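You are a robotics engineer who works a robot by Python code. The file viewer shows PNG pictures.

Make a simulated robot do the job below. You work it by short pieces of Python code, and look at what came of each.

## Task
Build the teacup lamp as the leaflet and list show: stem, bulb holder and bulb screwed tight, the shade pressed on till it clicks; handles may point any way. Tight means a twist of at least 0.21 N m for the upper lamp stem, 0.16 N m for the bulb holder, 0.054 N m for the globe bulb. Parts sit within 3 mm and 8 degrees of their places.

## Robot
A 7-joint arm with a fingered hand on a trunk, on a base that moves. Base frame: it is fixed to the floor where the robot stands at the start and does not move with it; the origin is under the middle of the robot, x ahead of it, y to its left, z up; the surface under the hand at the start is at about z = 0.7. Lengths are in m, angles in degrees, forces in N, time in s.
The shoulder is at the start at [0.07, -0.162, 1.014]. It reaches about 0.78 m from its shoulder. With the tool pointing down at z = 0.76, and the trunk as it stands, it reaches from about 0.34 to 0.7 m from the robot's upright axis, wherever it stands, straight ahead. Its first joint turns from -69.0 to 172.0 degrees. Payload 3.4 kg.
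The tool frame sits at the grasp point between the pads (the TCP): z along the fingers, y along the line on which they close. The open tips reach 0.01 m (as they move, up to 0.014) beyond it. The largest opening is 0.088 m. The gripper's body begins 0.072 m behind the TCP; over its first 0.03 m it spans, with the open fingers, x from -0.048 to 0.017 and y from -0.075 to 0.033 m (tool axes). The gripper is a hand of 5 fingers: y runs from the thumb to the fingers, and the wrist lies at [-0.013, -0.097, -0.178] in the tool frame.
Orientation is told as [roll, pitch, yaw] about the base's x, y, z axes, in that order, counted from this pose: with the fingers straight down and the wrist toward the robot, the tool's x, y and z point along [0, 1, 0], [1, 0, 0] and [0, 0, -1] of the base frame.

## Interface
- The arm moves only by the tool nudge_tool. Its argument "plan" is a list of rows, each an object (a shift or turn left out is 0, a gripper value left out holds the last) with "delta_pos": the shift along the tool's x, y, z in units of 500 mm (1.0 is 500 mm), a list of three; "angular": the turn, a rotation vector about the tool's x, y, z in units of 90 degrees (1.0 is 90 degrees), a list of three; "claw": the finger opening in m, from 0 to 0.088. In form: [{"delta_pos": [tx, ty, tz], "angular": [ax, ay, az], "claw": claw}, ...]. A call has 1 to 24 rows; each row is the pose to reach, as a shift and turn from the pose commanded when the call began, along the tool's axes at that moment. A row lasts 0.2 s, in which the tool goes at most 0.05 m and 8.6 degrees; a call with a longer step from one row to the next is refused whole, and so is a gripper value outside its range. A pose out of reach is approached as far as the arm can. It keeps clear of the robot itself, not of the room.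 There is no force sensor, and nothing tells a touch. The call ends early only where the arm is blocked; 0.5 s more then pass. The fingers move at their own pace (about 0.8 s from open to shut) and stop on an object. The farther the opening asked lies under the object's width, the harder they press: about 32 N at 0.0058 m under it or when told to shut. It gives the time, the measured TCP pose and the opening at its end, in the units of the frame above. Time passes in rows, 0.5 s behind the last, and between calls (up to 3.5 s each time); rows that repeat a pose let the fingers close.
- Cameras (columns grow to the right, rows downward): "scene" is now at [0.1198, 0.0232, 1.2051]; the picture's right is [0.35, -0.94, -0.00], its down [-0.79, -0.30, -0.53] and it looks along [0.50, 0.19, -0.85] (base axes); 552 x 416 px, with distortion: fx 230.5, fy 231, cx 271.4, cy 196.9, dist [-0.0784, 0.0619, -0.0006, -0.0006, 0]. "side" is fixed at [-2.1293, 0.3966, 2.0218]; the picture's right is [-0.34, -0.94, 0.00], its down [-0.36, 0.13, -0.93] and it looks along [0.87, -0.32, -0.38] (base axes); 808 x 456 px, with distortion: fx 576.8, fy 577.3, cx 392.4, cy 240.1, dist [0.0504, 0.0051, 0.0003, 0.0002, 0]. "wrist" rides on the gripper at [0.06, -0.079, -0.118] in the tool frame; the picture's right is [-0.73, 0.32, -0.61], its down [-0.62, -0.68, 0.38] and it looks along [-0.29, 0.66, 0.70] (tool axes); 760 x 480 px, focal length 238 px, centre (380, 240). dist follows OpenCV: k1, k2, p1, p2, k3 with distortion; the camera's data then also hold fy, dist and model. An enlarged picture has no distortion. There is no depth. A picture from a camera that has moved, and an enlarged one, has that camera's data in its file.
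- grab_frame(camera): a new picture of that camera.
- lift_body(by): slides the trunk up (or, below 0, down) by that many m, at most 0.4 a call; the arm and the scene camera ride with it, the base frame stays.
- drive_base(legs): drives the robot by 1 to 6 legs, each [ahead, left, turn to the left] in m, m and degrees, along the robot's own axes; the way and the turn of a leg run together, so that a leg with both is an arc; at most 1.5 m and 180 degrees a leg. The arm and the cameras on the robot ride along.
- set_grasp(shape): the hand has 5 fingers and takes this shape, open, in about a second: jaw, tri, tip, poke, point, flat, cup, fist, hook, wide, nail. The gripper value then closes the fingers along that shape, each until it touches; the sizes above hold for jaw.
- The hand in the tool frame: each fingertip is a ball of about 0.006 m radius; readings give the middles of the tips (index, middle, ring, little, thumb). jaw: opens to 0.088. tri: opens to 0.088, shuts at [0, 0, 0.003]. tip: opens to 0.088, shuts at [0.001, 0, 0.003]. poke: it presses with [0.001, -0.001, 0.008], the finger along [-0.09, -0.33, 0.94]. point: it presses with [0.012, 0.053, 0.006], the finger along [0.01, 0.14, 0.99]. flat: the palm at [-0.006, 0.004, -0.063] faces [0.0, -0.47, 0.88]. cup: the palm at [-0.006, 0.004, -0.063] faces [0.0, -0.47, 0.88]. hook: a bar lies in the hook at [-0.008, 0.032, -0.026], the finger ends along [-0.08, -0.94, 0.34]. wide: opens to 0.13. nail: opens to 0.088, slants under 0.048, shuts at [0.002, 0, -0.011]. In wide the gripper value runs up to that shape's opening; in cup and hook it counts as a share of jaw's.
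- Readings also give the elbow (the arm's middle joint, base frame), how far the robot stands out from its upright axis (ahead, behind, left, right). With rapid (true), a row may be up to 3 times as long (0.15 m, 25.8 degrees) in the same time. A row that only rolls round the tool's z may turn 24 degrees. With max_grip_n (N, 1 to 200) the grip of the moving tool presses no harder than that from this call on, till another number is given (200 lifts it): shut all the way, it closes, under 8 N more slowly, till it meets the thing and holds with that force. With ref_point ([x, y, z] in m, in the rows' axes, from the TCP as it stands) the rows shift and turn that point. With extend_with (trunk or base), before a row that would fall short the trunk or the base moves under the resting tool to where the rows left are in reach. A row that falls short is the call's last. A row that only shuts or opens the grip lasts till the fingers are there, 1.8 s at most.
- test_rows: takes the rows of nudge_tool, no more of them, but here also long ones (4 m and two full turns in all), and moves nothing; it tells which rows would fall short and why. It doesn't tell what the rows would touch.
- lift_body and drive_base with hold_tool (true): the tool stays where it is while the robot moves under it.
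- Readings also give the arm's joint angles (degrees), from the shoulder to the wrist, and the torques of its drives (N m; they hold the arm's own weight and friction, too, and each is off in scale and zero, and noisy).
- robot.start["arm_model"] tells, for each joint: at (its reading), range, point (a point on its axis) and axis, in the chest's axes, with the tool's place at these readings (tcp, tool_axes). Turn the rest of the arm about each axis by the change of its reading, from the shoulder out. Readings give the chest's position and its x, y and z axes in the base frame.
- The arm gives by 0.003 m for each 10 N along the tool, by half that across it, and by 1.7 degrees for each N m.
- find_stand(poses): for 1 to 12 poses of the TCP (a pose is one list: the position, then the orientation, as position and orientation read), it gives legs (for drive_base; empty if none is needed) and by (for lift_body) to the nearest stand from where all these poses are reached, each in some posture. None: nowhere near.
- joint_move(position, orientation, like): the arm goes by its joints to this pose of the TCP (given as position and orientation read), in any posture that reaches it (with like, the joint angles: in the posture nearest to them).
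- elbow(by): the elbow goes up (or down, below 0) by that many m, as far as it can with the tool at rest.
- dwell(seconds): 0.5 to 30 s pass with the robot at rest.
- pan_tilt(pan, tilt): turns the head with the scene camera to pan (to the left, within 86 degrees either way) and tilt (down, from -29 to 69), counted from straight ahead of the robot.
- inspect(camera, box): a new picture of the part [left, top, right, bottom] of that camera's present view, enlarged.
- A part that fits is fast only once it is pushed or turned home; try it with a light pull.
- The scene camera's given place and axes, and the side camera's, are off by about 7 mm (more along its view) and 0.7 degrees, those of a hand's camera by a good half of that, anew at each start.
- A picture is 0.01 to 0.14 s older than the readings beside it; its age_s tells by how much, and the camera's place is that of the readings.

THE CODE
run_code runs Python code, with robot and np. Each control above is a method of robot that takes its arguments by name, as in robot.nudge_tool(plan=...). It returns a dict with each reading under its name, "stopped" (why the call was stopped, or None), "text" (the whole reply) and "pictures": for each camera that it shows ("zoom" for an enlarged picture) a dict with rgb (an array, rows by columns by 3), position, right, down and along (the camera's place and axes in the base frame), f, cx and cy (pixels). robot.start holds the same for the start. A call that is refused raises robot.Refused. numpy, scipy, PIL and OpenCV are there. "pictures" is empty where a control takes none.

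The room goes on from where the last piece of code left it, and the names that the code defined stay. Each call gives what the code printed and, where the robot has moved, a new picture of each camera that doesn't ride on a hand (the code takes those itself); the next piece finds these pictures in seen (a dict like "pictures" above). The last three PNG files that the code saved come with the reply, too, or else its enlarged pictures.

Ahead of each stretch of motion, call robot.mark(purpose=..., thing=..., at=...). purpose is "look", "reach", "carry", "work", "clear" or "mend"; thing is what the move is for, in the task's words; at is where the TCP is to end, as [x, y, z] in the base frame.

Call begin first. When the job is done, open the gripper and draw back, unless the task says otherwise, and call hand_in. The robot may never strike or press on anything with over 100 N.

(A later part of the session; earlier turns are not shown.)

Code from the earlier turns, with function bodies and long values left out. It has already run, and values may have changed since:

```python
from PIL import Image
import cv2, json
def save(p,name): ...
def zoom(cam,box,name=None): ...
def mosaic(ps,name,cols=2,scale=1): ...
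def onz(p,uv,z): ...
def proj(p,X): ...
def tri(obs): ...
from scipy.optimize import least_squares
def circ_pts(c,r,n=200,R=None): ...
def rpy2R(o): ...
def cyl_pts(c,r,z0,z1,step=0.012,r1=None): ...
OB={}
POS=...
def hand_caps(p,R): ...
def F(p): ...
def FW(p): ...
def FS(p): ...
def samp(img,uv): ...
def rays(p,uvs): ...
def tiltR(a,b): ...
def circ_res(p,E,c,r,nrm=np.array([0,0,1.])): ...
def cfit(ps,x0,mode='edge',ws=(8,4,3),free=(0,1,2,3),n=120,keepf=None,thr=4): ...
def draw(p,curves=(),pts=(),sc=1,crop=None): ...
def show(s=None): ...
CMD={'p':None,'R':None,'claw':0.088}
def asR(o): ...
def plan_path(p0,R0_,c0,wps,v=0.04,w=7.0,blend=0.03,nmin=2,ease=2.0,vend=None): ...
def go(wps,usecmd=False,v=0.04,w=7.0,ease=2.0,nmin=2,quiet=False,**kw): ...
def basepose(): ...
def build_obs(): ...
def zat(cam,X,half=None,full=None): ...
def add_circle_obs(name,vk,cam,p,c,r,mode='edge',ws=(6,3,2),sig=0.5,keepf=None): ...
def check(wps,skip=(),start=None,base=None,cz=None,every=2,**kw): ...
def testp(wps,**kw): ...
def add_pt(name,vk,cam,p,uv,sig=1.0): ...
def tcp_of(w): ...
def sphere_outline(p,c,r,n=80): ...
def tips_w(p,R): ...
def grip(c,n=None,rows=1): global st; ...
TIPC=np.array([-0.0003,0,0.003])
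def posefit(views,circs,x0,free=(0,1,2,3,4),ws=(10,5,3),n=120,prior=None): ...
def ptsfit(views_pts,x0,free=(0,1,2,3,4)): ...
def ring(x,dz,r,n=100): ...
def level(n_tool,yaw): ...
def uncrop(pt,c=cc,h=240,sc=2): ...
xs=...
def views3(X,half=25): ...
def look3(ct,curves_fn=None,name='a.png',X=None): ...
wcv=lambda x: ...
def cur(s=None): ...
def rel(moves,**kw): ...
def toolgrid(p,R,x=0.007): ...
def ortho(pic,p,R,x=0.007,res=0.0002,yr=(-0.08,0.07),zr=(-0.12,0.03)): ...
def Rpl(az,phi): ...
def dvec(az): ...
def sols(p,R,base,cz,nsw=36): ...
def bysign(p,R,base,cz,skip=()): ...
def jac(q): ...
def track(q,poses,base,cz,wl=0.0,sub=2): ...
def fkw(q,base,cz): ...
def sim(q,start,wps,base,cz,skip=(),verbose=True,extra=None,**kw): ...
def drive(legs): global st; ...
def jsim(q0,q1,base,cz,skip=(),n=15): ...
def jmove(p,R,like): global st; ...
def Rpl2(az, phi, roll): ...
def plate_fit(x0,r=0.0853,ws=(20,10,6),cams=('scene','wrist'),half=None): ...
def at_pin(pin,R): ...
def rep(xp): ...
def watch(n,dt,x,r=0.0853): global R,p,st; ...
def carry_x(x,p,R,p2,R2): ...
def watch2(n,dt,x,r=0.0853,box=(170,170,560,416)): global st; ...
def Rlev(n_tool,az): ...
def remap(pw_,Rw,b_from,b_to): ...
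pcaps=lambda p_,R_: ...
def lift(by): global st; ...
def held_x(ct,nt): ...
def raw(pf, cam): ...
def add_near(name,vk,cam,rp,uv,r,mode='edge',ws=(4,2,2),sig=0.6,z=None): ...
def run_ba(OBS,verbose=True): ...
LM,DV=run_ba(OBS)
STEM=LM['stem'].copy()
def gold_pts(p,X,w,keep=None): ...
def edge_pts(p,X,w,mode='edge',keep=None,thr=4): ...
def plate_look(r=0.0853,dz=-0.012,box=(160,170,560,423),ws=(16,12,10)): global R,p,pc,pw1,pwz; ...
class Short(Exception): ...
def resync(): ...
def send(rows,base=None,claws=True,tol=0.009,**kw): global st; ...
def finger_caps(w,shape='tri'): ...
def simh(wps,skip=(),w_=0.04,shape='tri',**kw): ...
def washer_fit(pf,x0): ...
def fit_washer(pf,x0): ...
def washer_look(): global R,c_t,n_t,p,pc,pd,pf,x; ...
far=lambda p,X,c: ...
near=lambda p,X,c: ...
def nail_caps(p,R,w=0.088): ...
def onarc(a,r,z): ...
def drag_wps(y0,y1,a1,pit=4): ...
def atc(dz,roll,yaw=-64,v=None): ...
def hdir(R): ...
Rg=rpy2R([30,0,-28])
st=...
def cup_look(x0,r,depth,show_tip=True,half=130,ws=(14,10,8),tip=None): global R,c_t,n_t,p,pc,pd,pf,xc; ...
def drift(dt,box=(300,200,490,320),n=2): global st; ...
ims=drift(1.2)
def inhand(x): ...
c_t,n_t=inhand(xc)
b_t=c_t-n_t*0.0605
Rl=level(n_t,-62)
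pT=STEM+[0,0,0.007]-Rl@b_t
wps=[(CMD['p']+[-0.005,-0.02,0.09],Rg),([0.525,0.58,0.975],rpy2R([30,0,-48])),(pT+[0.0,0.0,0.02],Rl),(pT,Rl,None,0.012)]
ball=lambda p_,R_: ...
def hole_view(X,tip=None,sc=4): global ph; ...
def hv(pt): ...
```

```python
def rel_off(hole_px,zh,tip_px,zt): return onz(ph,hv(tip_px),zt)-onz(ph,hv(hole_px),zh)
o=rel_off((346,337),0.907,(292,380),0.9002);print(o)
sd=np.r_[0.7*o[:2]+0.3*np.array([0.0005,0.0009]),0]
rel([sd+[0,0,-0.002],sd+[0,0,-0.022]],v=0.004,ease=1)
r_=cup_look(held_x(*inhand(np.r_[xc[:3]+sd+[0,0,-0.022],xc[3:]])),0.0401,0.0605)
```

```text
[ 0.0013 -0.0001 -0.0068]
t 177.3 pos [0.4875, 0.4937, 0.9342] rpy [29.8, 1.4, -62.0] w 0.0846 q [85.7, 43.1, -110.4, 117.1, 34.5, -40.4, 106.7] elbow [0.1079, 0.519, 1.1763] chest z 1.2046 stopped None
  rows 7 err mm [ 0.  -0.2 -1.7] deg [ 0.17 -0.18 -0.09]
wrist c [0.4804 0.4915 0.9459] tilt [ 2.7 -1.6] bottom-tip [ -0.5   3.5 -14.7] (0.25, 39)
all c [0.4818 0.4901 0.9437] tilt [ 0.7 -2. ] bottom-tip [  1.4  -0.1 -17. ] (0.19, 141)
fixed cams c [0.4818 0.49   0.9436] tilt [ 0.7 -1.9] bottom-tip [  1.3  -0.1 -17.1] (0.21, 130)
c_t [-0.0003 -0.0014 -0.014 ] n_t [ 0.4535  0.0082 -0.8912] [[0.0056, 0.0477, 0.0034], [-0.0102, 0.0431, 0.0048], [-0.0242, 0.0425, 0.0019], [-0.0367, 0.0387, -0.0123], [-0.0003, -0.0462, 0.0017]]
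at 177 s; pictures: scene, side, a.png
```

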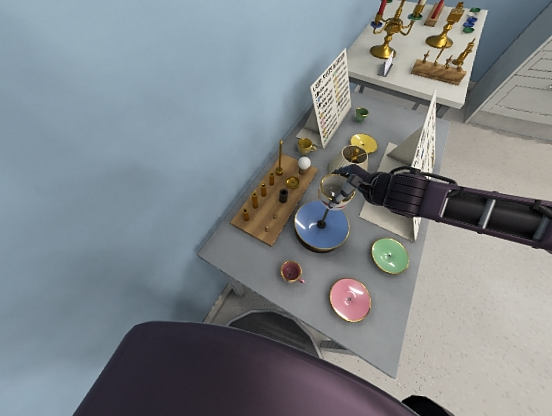

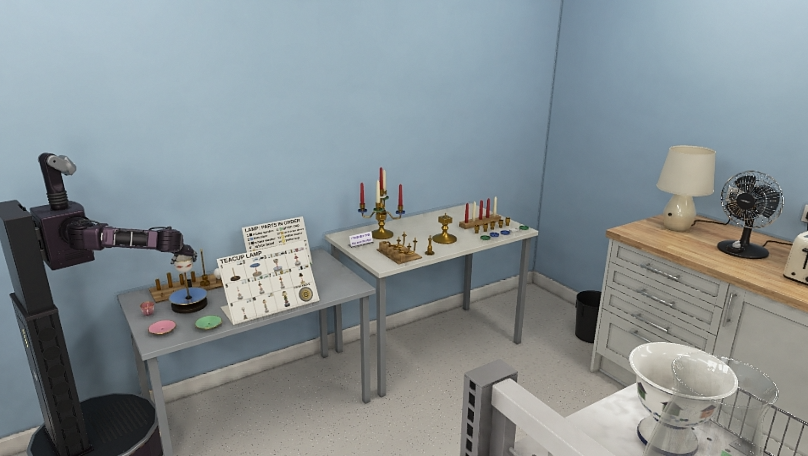

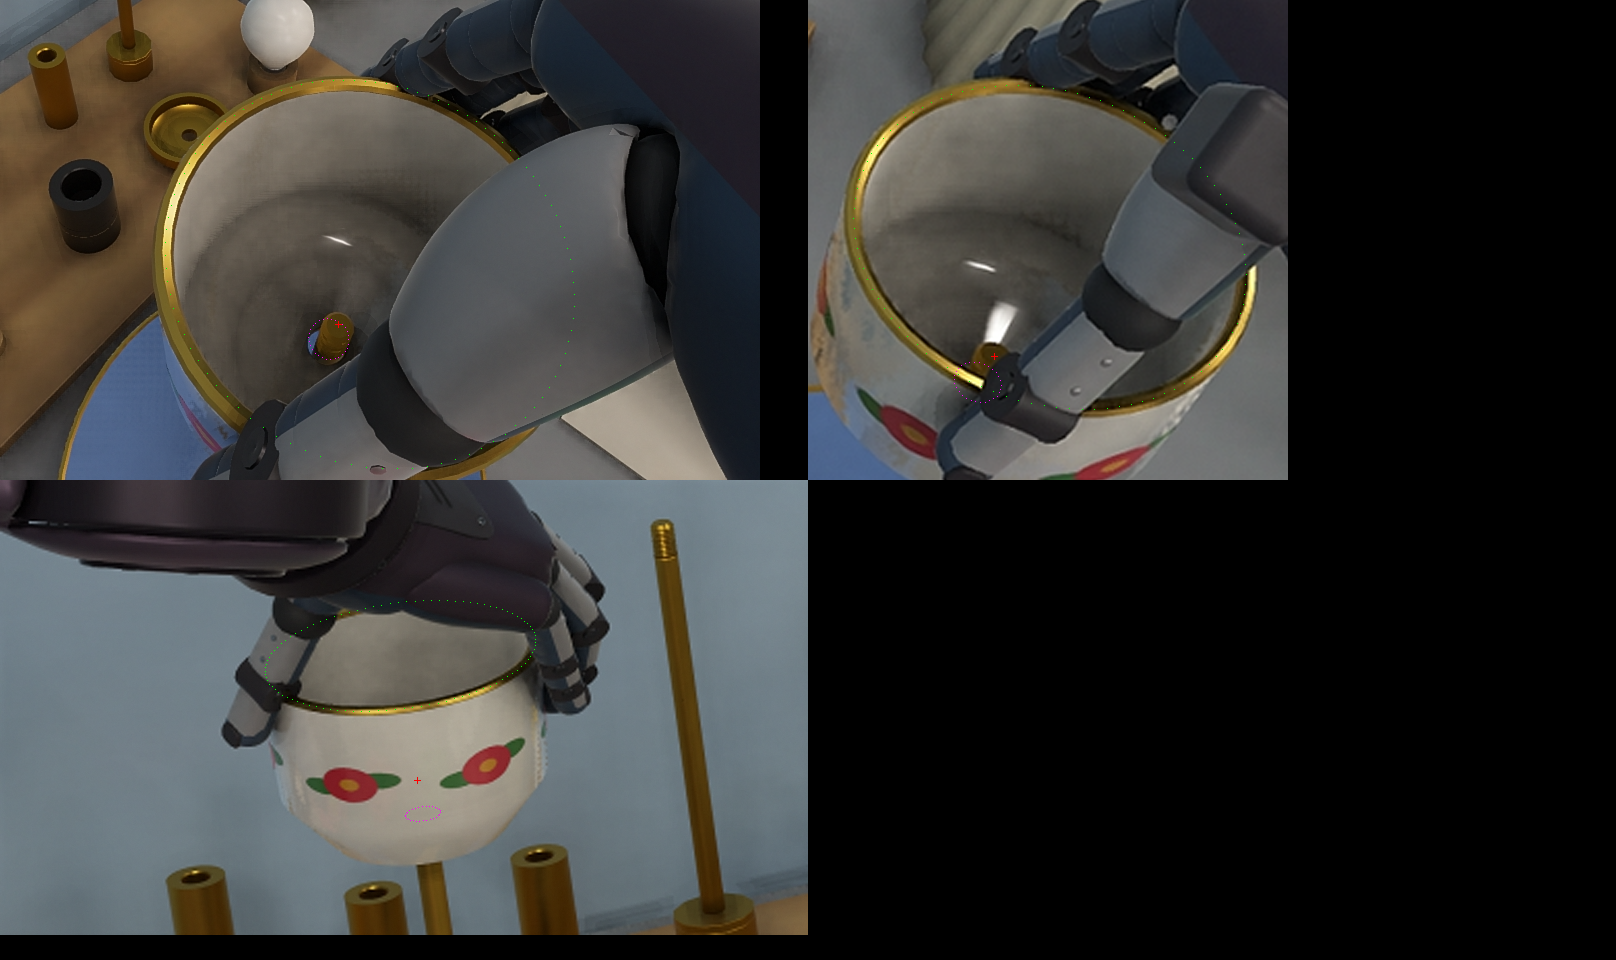

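```python
sd=np.array([-0.0007,0.0,0]);dz=0.8030-xc[2]
rel([sd+[0,0,-0.004],sd+[0,0,dz+0.012]],v=0.018,ease=1.5)
r_=cup_look(np.r_[xc[:2],0.815,xc[3:]],0.0401,0.0605)
```

```text
t 179.5 pos [0.4872, 0.4952, 0.8063] rpy [29.7, 1.2, -62.1] w 0.0852 q [64.8, 37.6, -108.0, 99.9, 13.9, -31.6, 112.0] elbow [0.1314, 0.5379, 1.0899] chest z 1.2103 stopped None
  rows 9 err mm [ 0.6  1.1 -0.4] deg [ 0.1  -0.2  -0.07]
wrist c [0.4803 0.4922 0.8175] tilt [ 1.5 -1.5] bottom-tip [  -0.6    2.9 -143.1] (0.26, 63)
all c [0.4816 0.4912 0.8155] tilt [ 0.3 -1.9] bottom-tip [   1.     0.7 -145.1] (0.22, 119)
fixed cams c [0.4816 0.4913 0.8156] tilt [ 0.5 -1.9] bottom-tip [   1.1    0.9 -145.1] (0.22, 106)
c_t [-0.0013 -0.0011 -0.0128] n_t [ 0.4639 -0.0108 -0.8858] [[0.0056, 0.0477, 0.0034], [-0.0099, 0.0443, 0.004], [-0.0242, 0.0425, 0.0019], [-0.0367, 0.0387, -0.0123], [-0.0004, -0.0468, 0.0018]]
at 179 s; pictures: scene, side, a.png
```

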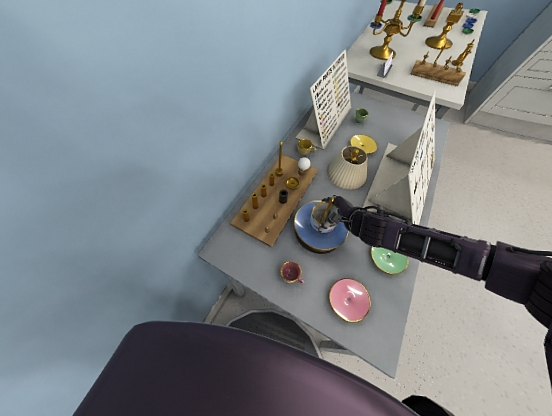

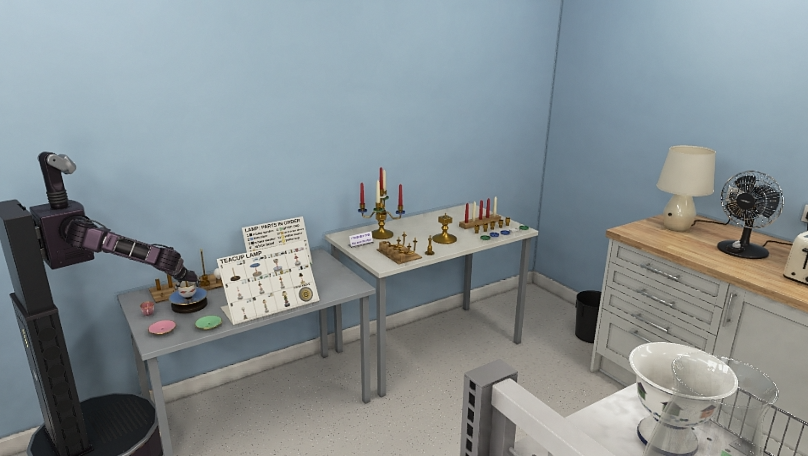

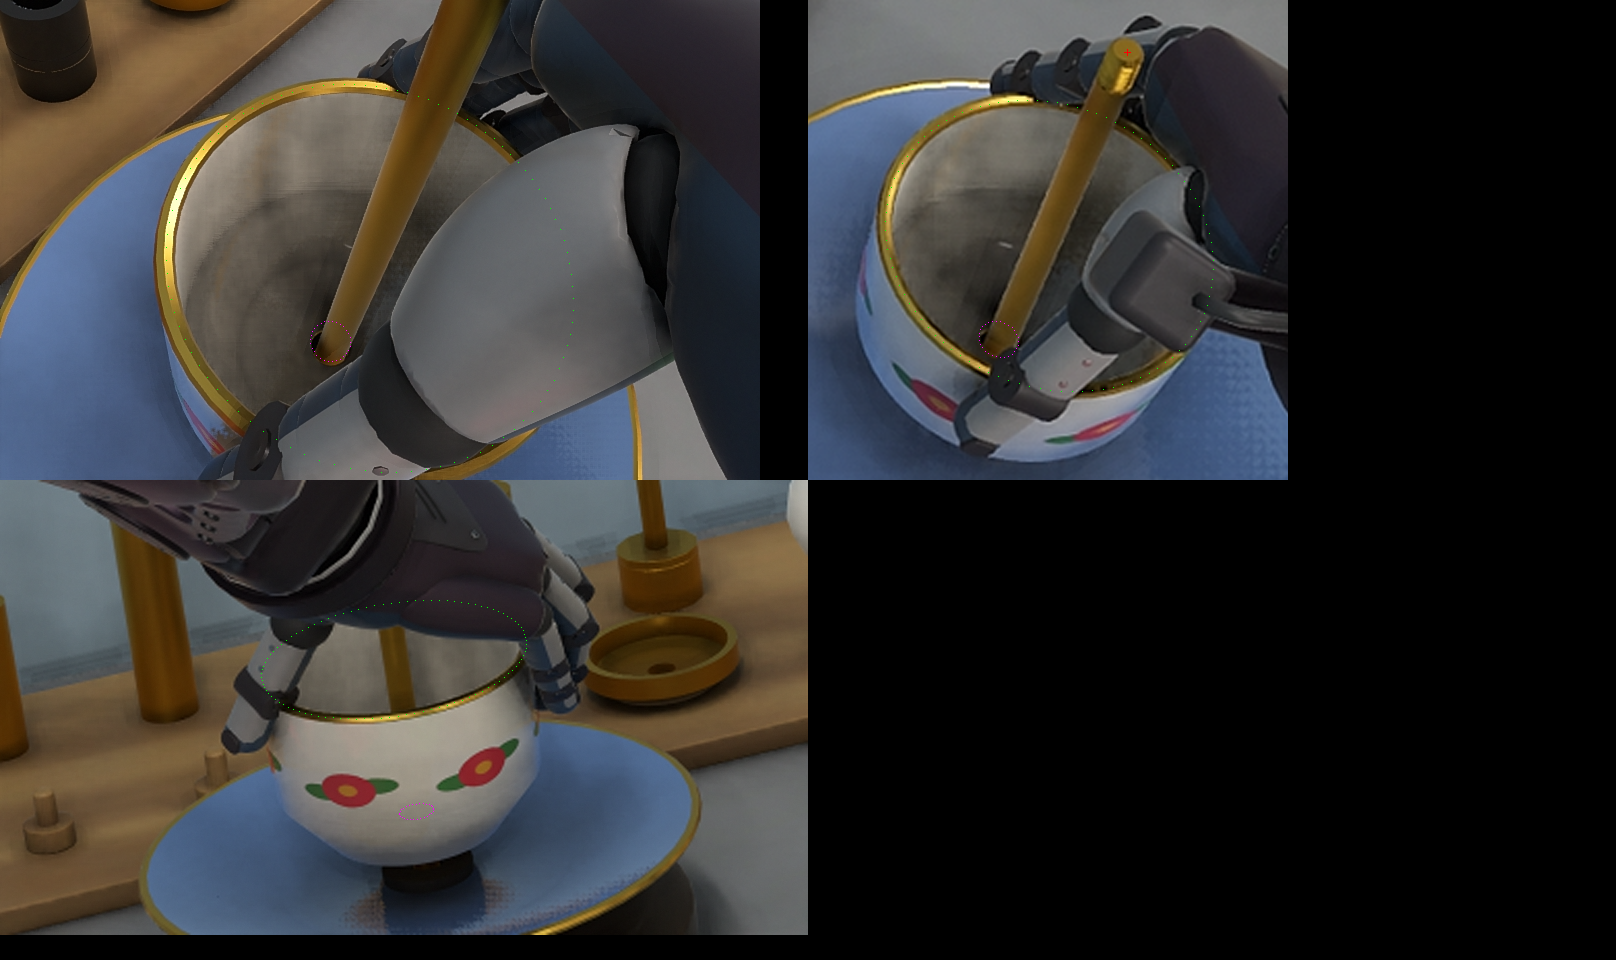

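```python
rel([[-0.0004,-0.0004,-0.0128]],v=0.005,ease=1.5)
robot.mark(purpose='clear',thing='white bowl',at=[0.44,0.47,0.88])
grip(0.108)
back=-CMD['R'][:,2]
OB['bowl']=cyl_pts(POS['lamp'],0.042,0.745,0.805)
Rg=rpy2R([25,0,-55]);SL=LM['sL']-[0,0,0.011];tg=SL-Rg@TIPC
p0=CMD['p']
wps=[(p0+back*0.03+[0,0,0.01],CMD['R']),(p0+back*0.06+[0,0,0.075],CMD['R'],0.08),(p0+[0.02,0.02,0.165],CMD['R'],0.06),([0.63,0.56,0.945],Rg),(tg+[0,0,0.075],Rg)]
r1=simh(wps,w_=0.09,shape='jaw',skip=('bowl',))
r2=sim(r1['q'],r1['end'],[(tg,Rg)],*basepose(),skip=('sL',),extra=finger_caps(0.04))
if r1['m']>3 and r1['hand'][0]>0.008:
    go(wps[:2],usecmd=True,ease=1)
    robot.mark(purpose='reach',thing='long brass sleeve',at=list(tg))
    go(wps[2:],usecmd=True)
    st=robot.set_grasp(shape='tri');CMD['claw']=0.088
    pc=F(zat('scene',[*STEM[:2],0.79]));pd=FS(zat('side',[*STEM[:2],0.79],half=30))
    x=posefit([pc,pd],[(None,0,0.0401,'gold2',None)],[*STEM[:2],0.803,0,0],ws=(12,10,8));print('bowl',x,np.degrees(x[3:]),posefit.err)
    mosaic([draw(q,[ring(x,0,.0401)],pts=[STEM]) for q in(pc,pd)],'a.png')
```

```text
t 180.9 pos [0.4859, 0.4935, 0.7933] rpy [29.6, 1.1, -62.1] w 0.0852 q [62.6, 37.1, -107.2, 97.5, 12.4, -30.2, 111.9] elbow [0.1308, 0.5409, 1.0777] chest z 1.2103 stopped None
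  rows 5 err mm [-0.9 -0.  -0.6] deg [-0.03 -0.17 -0.09]
grip w 0.1082 tips [[0.0048, 0.0602, -0.0042], [-0.0098, 0.06, -0.002], [-0.0228, 0.0594, -0.0057], [-0.0359, 0.0541, -0.0197], [0.0004, -0.0607, -0.0041]] stopped None
q [  74    1 -111   80   31  -42  109] margin 24 err 0.000 |q6|min 29 dq 8 ez 1.09 arm 0.093 lamp hand 0.016 lamp rows 14
q [  64   -3 -113   66   24  -34  110] margin 20 err 0.000 |q6|min 34 dq 6 ez 1.07 arm 0.076 lamp hand 0.010 s3 rows 4
t 183.8 pos [0.4618, 0.4783, 0.9202] rpy [29.5, 1.3, -62.2] w 0.0807 q [84.6, 46.9, -112.7, 114.9, 33.3, -34.9, 104.1] elbow [0.0922, 0.5284, 1.1803] chest z 1.2105 stopped None
  rows 5 err mm [ 0.2 -0.2 -0.5] deg [ 0.06 -0.08 -0.18]
t 186.2 pos [0.6946, 0.5725, 0.8511] rpy [24.9, 0.3, -54.9] w 0.0619 q [74.4, -0.4, -111.3, 80.1, 32.0, -42.3, 109.2] elbow [0.3341, 0.5542, 1.1149] chest z 1.2092 stopped None
  rows 10 err mm [ 0.2  1.1 -0.3] deg [0.13 0.24 0.07]
bowl [ 0.4815  0.491   0.8024  0.0014 -0.0018] [ 0.0776 -0.1047] (0.25, 180)
at 187 s; pictures: scene, side, a.png
```

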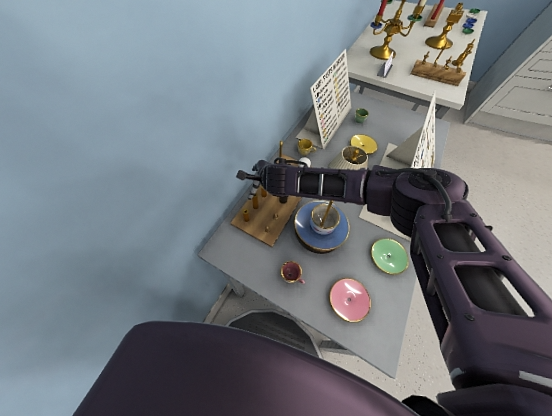

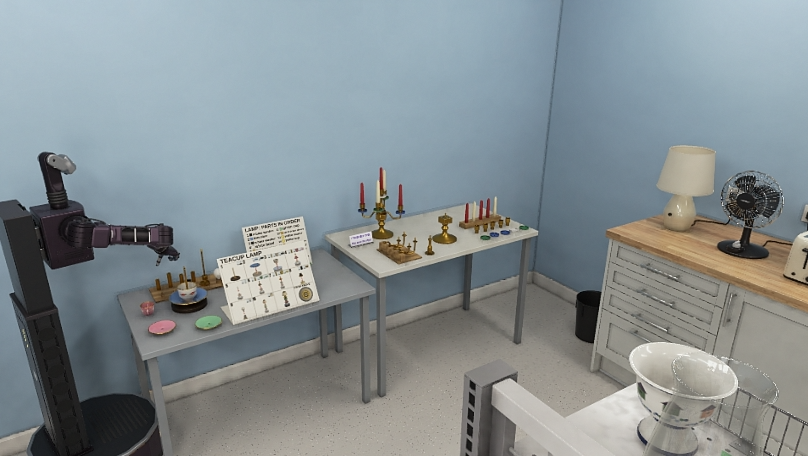

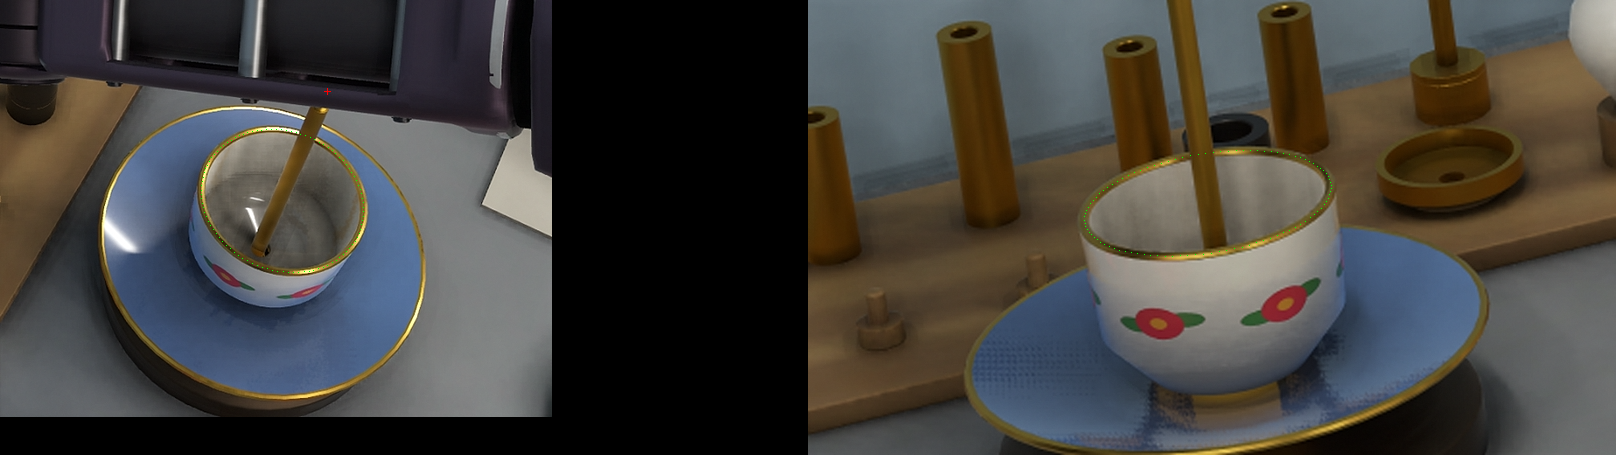

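```python
go([(tg+[0,0,0.035],Rg,0.04),(tg,Rg,0.036,0.015)],usecmd=True,v=0.015)
def sleeve_top(X,r=0.0095):
    z=zat('wrist',X);pf=FW(z);pw_,Rw_=tcp_of(z)
    x=cfit([pf],list(X)+[r],'edge',(20,10,4,2),free=(0,1,2));return x,pf,pw_,Rw_
x,pf,pw_,Rw_=sleeve_top(LM['sL']);print(x,cfit.err,'top rel tip centre',x[:3]-(pw_+Rw_@TIPC),st['fingertips'])
save({'rgb':draw(pf,[circ_pts(x[:3],0.0095,60),circ_pts(LM['sL'],0.0095,60)])},'a.png')
```

```text
t 191.1 pos [0.6953, 0.5722, 0.7755] rpy [24.8, 0.0, -54.9] w 0.0349 q [58.4, -2.2, -103.3, 65.4, 23.8, -36.9, 98.5] elbow [0.3289, 0.5918, 1.0437] chest z 1.2096 stopped None
  rows 7 err mm [ 0.5 -0.4 -0.7] deg [-0.02  0.15  0.06]
[0.6951 0.5715 0.7843 0.0095 0.     0.    ] (0.15583156917235252, 120) top rel tip centre [-0.0006 -0.0007  0.0107] [[0.0068, 0.0238, 0.0044], [-0.007, 0.0237, 0.0029], [-0.0208, -0.0058, -0.0457], [-0.0304, -0.0073, -0.052], [0.0002, -0.0241, 0.0031]]
at 191 s; pictures: scene, side, a.png
```

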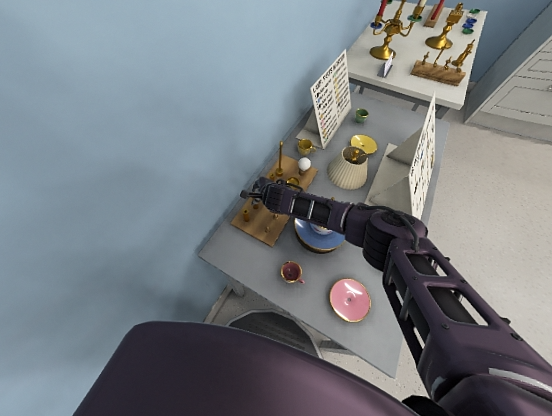

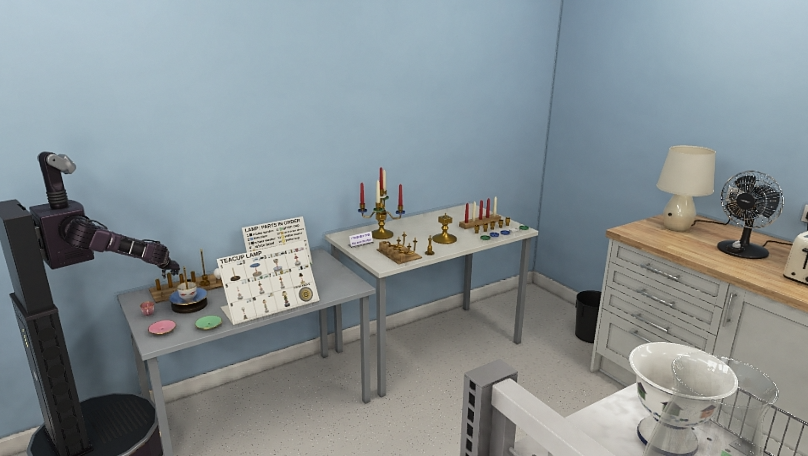

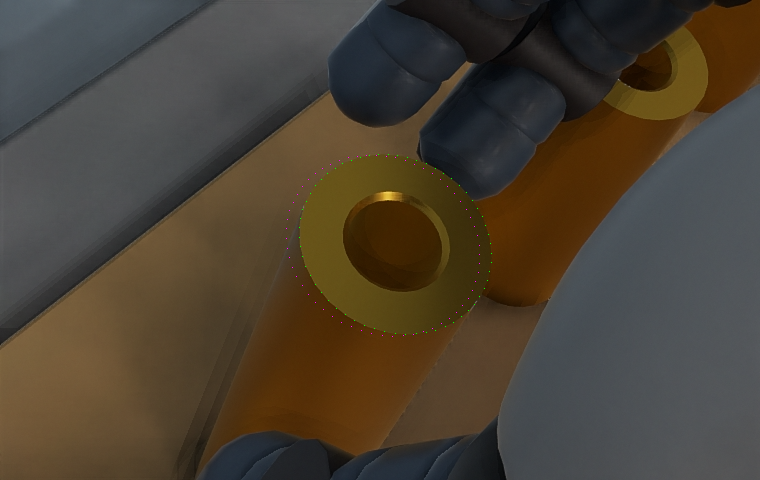

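```python
grip(0.0,12)
robot.mark(purpose='carry',thing='long brass sleeve',at=POS['lamp']+[0.815])
rel([[0,0,0.045]],v=0.012)
p,R=cur();X0=p+R@TIPC+[0,0,0.011]
z=zat('wrist',X0-[0,0,0.03],half=80);pf=FW(z);pd=FS(zat('side',X0-[0,0,0.05],half=30));pc=F(zat('scene',X0-[0,0,0.04]))
mosaic([pf,pd,pc],'a.png');print(st['fingertips'])
```

```text
grip w 0.013 tips [[0.0073, 0.0077, 0.0031], [-0.0076, 0.0117, 0.0034], [-0.0206, -0.0056, -0.0477], [-0.0296, -0.0066, -0.0529], [0.0, -0.013, 0.0017]] stopped None
t 194.1 pos [0.6947, 0.5716, 0.8194] rpy [24.8, 0.0, -54.9] w 0.011 q [60.7, 1.0, -97.8, 74.9, 26.6, -44.7, 94.5] elbow [0.3178, 0.5761, 1.0556] chest z 1.2088 stopped None
  rows 6 err mm [-0.2 -0.1 -1.8] deg [-0.03  0.18  0.08]
[[0.007, 0.0073, 0.0027], [-0.0078, 0.013, 0.0031], [-0.0213, -0.0043, -0.0551], [-0.0306, -0.0042, -0.0594], [0.0, -0.0122, 0.0019]]
at 194 s; pictures: scene, side, a.png
```

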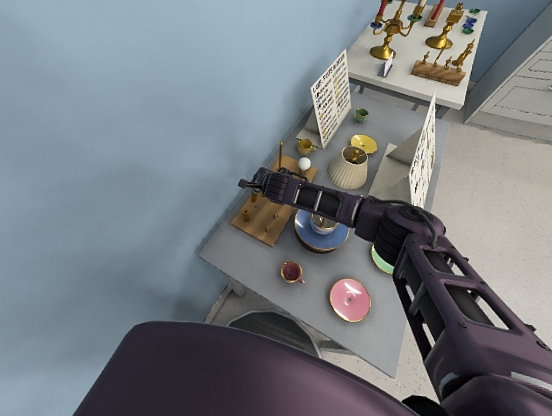

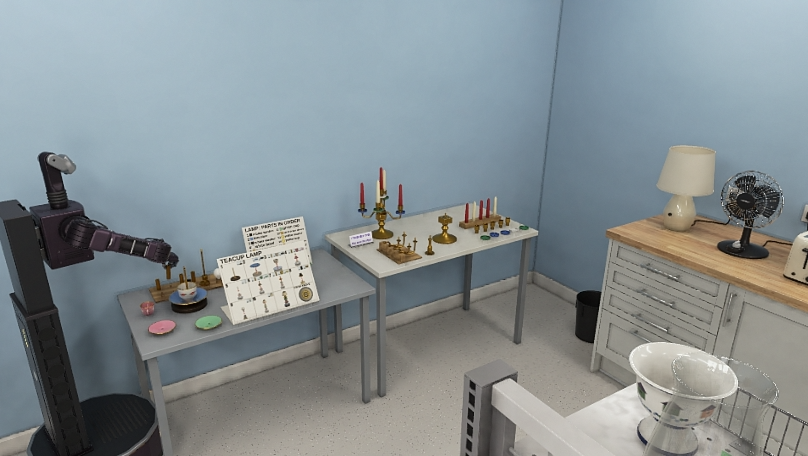

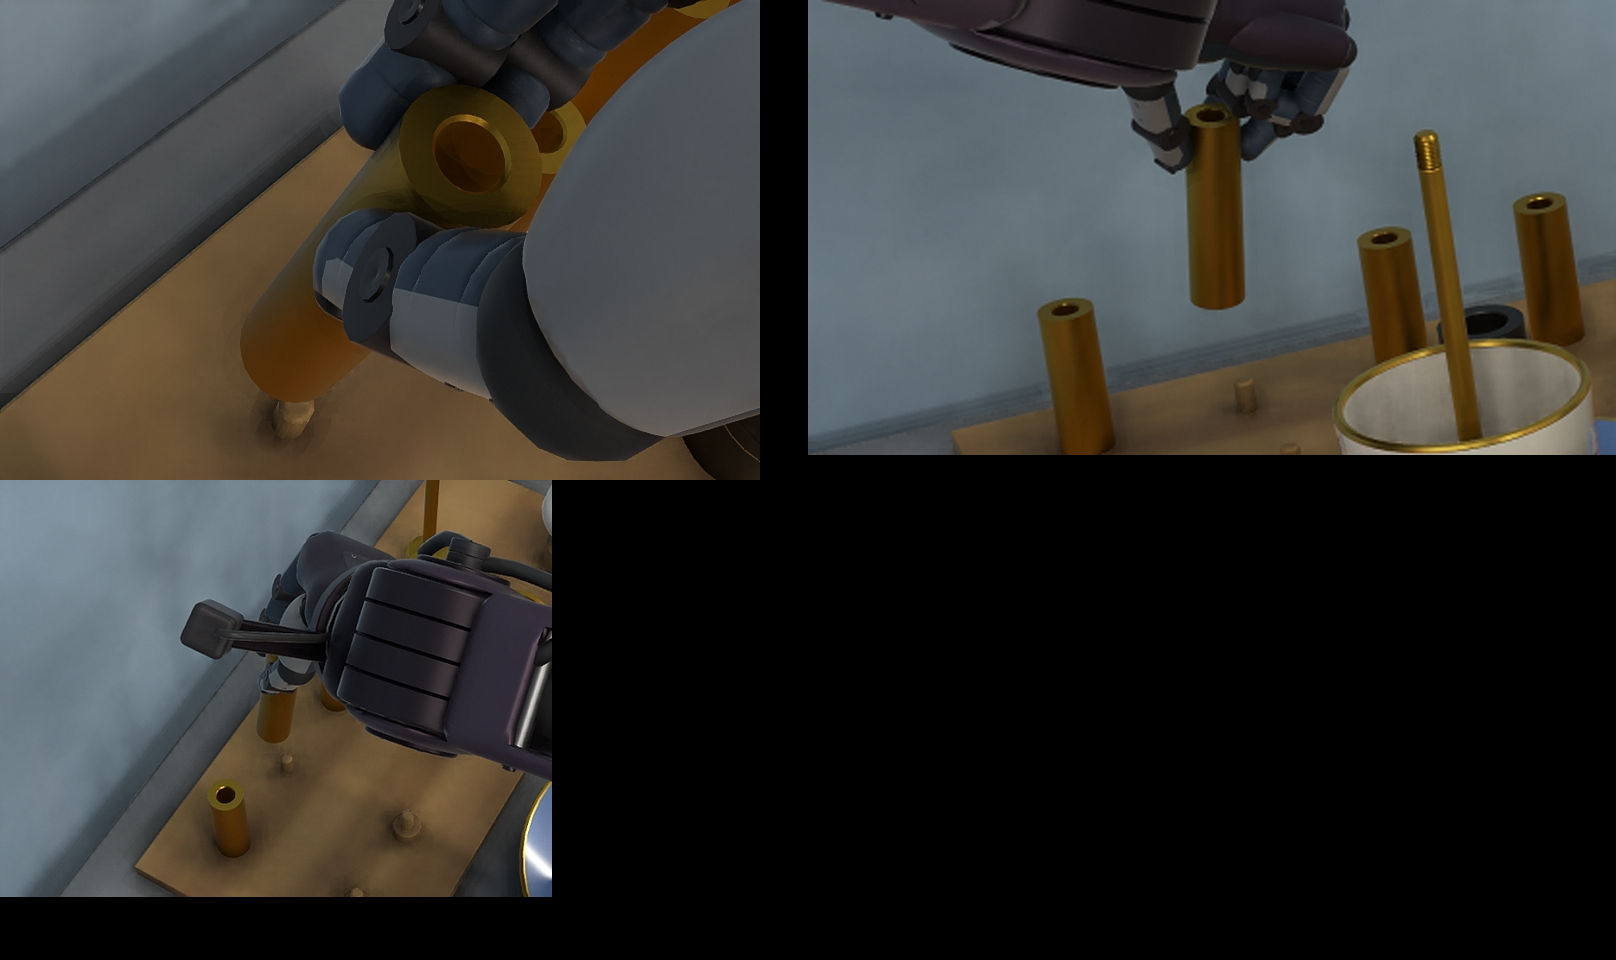

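```python
def line_edges(p,A,Bp,r,w,n=30,s0=0.1,s1=0.95,keep=None):
    o=p['position'];ax=(Bp-A)/np.linalg.norm(Bp-A);E=[];img=cv2.GaussianBlur(p['rgb'].astype('f4'),(0,0),0.7);h,w_=img.shape[:2]
    C=A+np.linspace(s0,s1,n)[:,None]*(Bp-A);m=np.cross(ax,C[0]-o);m/=np.linalg.norm(m);s=np.arange(-w,w+.01,0.5)
    for sg in(1,-1):
        uv=proj(p,C+sg*r*m);t=uv[-1]-uv[0];nn=np.array([t[1],-t[0]])/np.linalg.norm(t)
        V=samp(img,uv[:,None]+nn[None,None]*s[None,:,None]);g=np.linalg.norm(V[:,2:]-V[:,:-2],axis=2);k=np.clip(g.argmax(1),1,g.shape[1]-2);i=np.arange(n)
        a,b_,c=g[i,k-1],g[i,k],g[i,k+1];off=s[1:-1][k]+np.clip(0.5*(a-c)/(a-2*b_+c-1e-9),-1,1)*0.5
        ok=(b_>4)&(uv[:,0]>w)&(uv[:,0]<w_-w)&(uv[:,1]>w)&(uv[:,1]<h-w)
        if keep is not None: ok&=keep(p,C+sg*r*m)
        E.append((uv+nn*off[:,None])[ok])
    return np.vstack(E)
def line_res(p,E,A,ax,r):
    o,v=rays(p,E);m=np.cross(ax,v);m/=np.linalg.norm(m,axis=1)[:,None]
    return (np.abs(m@(A-o))-r)/np.linalg.norm(A-o)*p['f']
def cylfit(views,x0,r,L,ws=(14,8,4,2),tops=(),free=(0,1,2,3,4),keeps={},s0=0.3):
    """x: top centre + tilt. views: pics giving side lines and the near bottom arc; tops: indices that show the top face"""
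    x=np.array(x0,float);free=list(free)
    for w in ws:
        n=tiltR(*x[3:])[:,2];D=[]
        for j,p in enumerate(views):
            kp=keeps.get(j);ww=max(2,w*min(1,p['f']/np.linalg.norm(x[:3]-p['position'])/5000))
            D.append(('l',p,line_edges(p,x[:3],x[:3]-n*L,r,ww,s0=s0,keep=kp),0))
            X=ring(x,-L,r,60);c=x[:3]-n*L;v=c-p['position'];vh=v-n*(v@n);k=((X-c)@vh)<-0.3*r*np.linalg.norm(vh)
            if kp: k&=kp(p,X)
            D.append(('c',p,edge_pts(p,X,ww,'edge',k),-L))
            if j in tops:
                X=ring(x,0,r,80);D.append(('c',p,edge_pts(p,X,ww,'edge',kp(p,X) if kp else None),0))
        def f(y):
            z=x.copy();z[free]=y;n=tiltR(*z[3:])[:,2]
            return np.concatenate([line_res(p,E,z[:3],n,r) if k=='l' else circ_res(p,E,z[:3]+n*dz,r,n) for k,p,E,dz in D if len(E)])
        s=least_squares(f,x[free],loss='cauchy',f_scale=0.7,x_scale=np.array([1e-3]*3+[2e-2]*2)[free]);x[free]=s.x
    cylfit.err=(round(float(np.median(np.abs(s.fun))),2),len(s.fun));return x
def notfinger(pw_,Rw_):
    T=tips_w(pw_,Rw_);caps=finger_caps(max(st['grip_width'],0.01))(pw_,Rw_)
    def k(p,X):
        o=p['position'];ok=np.ones(len(X),bool);d=X-o;L=np.linalg.norm(d,axis=1);d=d/L[:,None]
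        for a,b_,r in caps+hand_caps(pw_,Rw_)[:2]:
            for s in(0,0.33,0.66,1):
                c=a+(b_-a)*s;t=d@(c-o);ok&=~((np.linalg.norm(c-o-d*t[:,None],axis=1)<r+0.002)&(t<L+0.002))
        return ok
    return k
top,_=tri([(pf,(471,155)),(pd,(1212-808,116))]);bot,_=tri([(pf,(295,352)),(pd,(1217-808,297)),(pc,(274,728-480))]);n=(top-bot)/np.linalg.norm(top-bot);print(top,bot,np.linalg.norm(top-bot))
def n2x(n): ax=np.cross([0,0,1],n);s=np.linalg.norm(ax);return (ax/max(s,1e-9)*np.arcsin(s))[:2]
def sleeve_look(x0,L,tip=None,r=0.0095,ws=(14,8,4,2)):
    global p,R,pf,pd,pc,c_t,n_t,xs
    p,R=cur();n=tiltR(*x0[3:])[:,2];z=zat('wrist',x0[:3]-n*0.025,half=75);pf=FW(z);pw_,Rw_=tcp_of(z);pd=FS(zat('side',x0[:3]-n*L*0.6,half=25));pc=F(zat('scene',x0[:3]-n*L*0.6))
    nf=notfinger(pw_,Rw_);xw_=x0.copy();xw_[:3]+=pw_-p
    xw_=cylfit([pf],xw_,r,L,tops=(0,),keeps={0:nf},ws=[2*w for w in ws]+[2]);e1=cylfit.err
    xs=cylfit([pf,pd,pc],xw_,r,L,tops=(0,),keeps={0:nf,1:nf,2:nf},ws=ws);e2=cylfit.err
    xf=cylfit([pd,pc],xs,r,L,keeps={0:nf,1:nf},ws=(10,5,2));e3=cylfit.err
    T=STEM if tip is None else tip
    for nm,x,e in(('wrist',xw_,e1),('all',xs,e2),('fixed',xf,e3)): print(nm,'top',x[:3],'tilt',np.degrees(x[3:]).round(1),'bottom-tip',((x[:3]-tiltR(*x[3:])[:,2]*L-T)*1e3).round(1),e)
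    c_t=Rw_.T@(xw_[:3]-pw_);n_t=Rw_.T@tiltR(*xw_[3:])[:,2];print('c_t',c_t,'n_t',n_t,np.array(st['fingertips'])[[0,1,4]].tolist())
    cv=lambda x:[ring(x,0,r,50),ring(x,-L,r,50)]
    mosaic([draw(pf,cv(xw_),pts=[T]),draw(pd,cv(xf),pts=[T]),draw(pc,cv(xf),pts=[T],sc=2,crop=(xf[:3]-n*L*0.6,240))],'a.png')
    return xw_,xs,xf
r_=sleeve_look(np.r_[top,n2x(n)],0.078)
st=robot.dwell(seconds=1.5);r_=sleeve_look(xs,0.078)
```

```text
[0.6916 0.5693 0.8278] [0.6975 0.5777 0.7546] 0.07392076572102238
wrist top [0.6916 0.5694 0.8283] tilt [ 5.5 -5.2] bottom-tip [ 216.2   86.  -149.2] (0.28, 94)
all top [0.6912 0.57   0.8294] tilt [ 5.2 -5.4] bottom-tip [ 216.    86.2 -148.1] (0.44, 200)
fixed top [0.6922 0.5693 0.8311] tilt [ 6.  -5.3] bottom-tip [ 216.9   86.5 -146.4] (0.44, 139)
c_t [-0.0004  0.0014 -0.0091] n_t [ 0.2992  0.0235 -0.9539] [[0.007, 0.0073, 0.0027], [-0.0078, 0.013, 0.0031], [0.0, -0.0122, 0.0019]]
wrist top [0.6923 0.5694 0.8284] tilt [ 5.6 -5.3] bottom-tip [ 217.1   86.1 -149.1] (0.33, 94)
all top [0.6912 0.571  0.8315] tilt [ 4.9 -5.8] bottom-tip [ 216.5   86.7 -146. ] (0.51, 229)
fixed top [0.6919 0.5699 0.8313] tilt [ 6.  -5.5] bottom-tip [ 216.8   87.2 -146.1] (0.41, 141)
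c_t [-0.0004  0.0013 -0.0092] n_t [ 0.2985  0.0228 -0.9541] [[0.007, 0.0073, 0.0027], [-0.0078, 0.013, 0.0031], [0.0, -0.0122, 0.0019]]
at 196 s; pictures: scene, side, a.png
```

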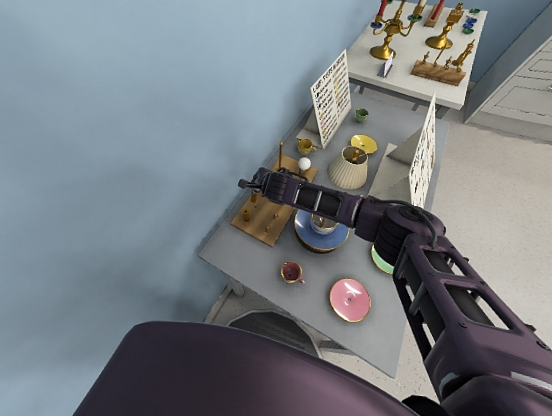

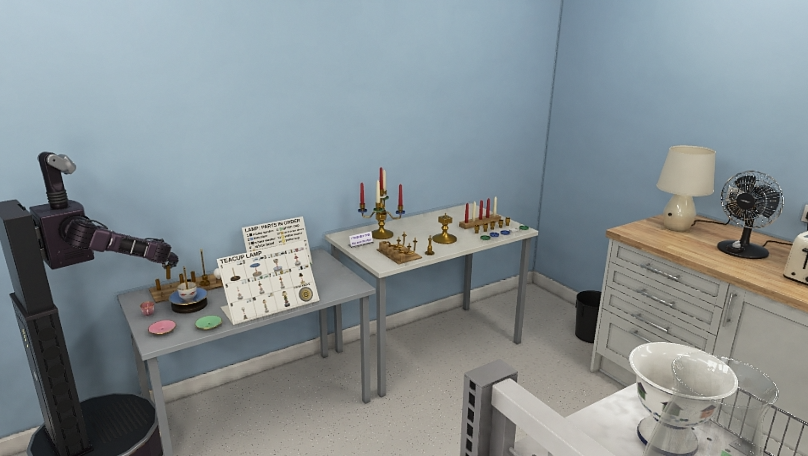

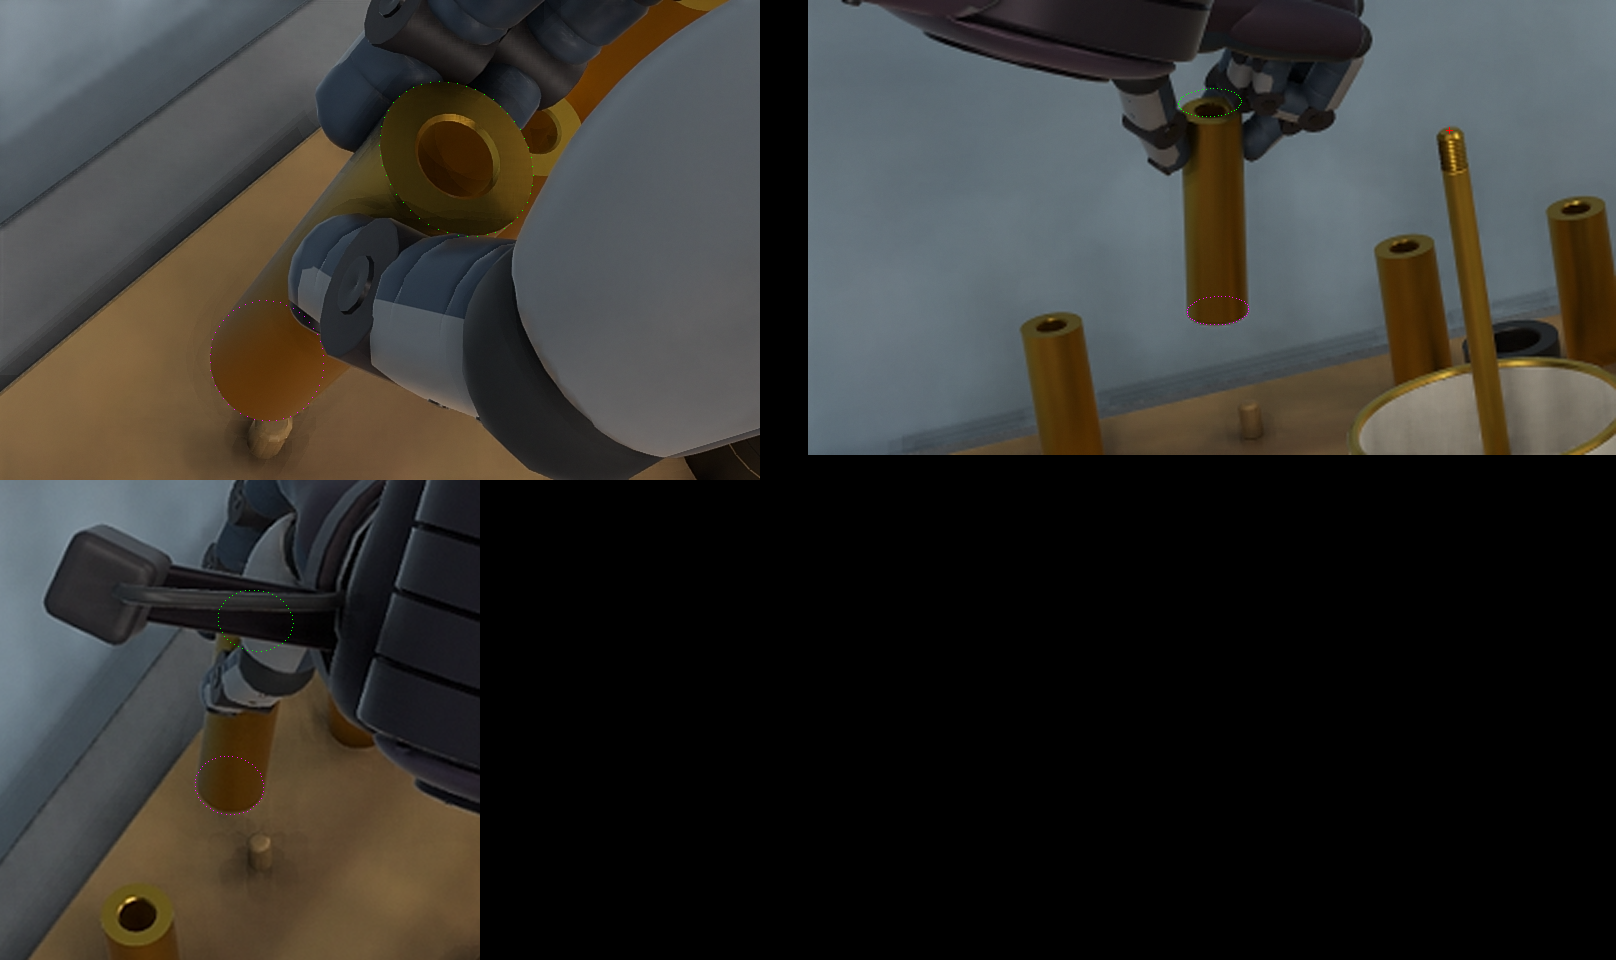

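```python
import inspect as _i
print(OB.keys())
show()
```

```text
dict_keys(['leaflet', 'list', 'leafback', 'wall', 's1', 's3', 's4', 'sL', 'ustem', 'holder', 'bulb', 'collar', 'bowl', 'pcup', 'ycup', 'gcup', 'shade', 'lamp', 'rtable', 'plate', 'stem'])
t 195.6 pos [0.6951, 0.5733, 0.8206] rpy [24.8, 0.1, -54.9] w 0.011 q [60.7, 1.1, -97.8, 75.1, 26.5, -44.9, 94.6] elbow [0.3178, 0.5761, 1.0556] chest z 1.2088 stopped None
at 196 s; pictures: none, as the robot has not moved
```

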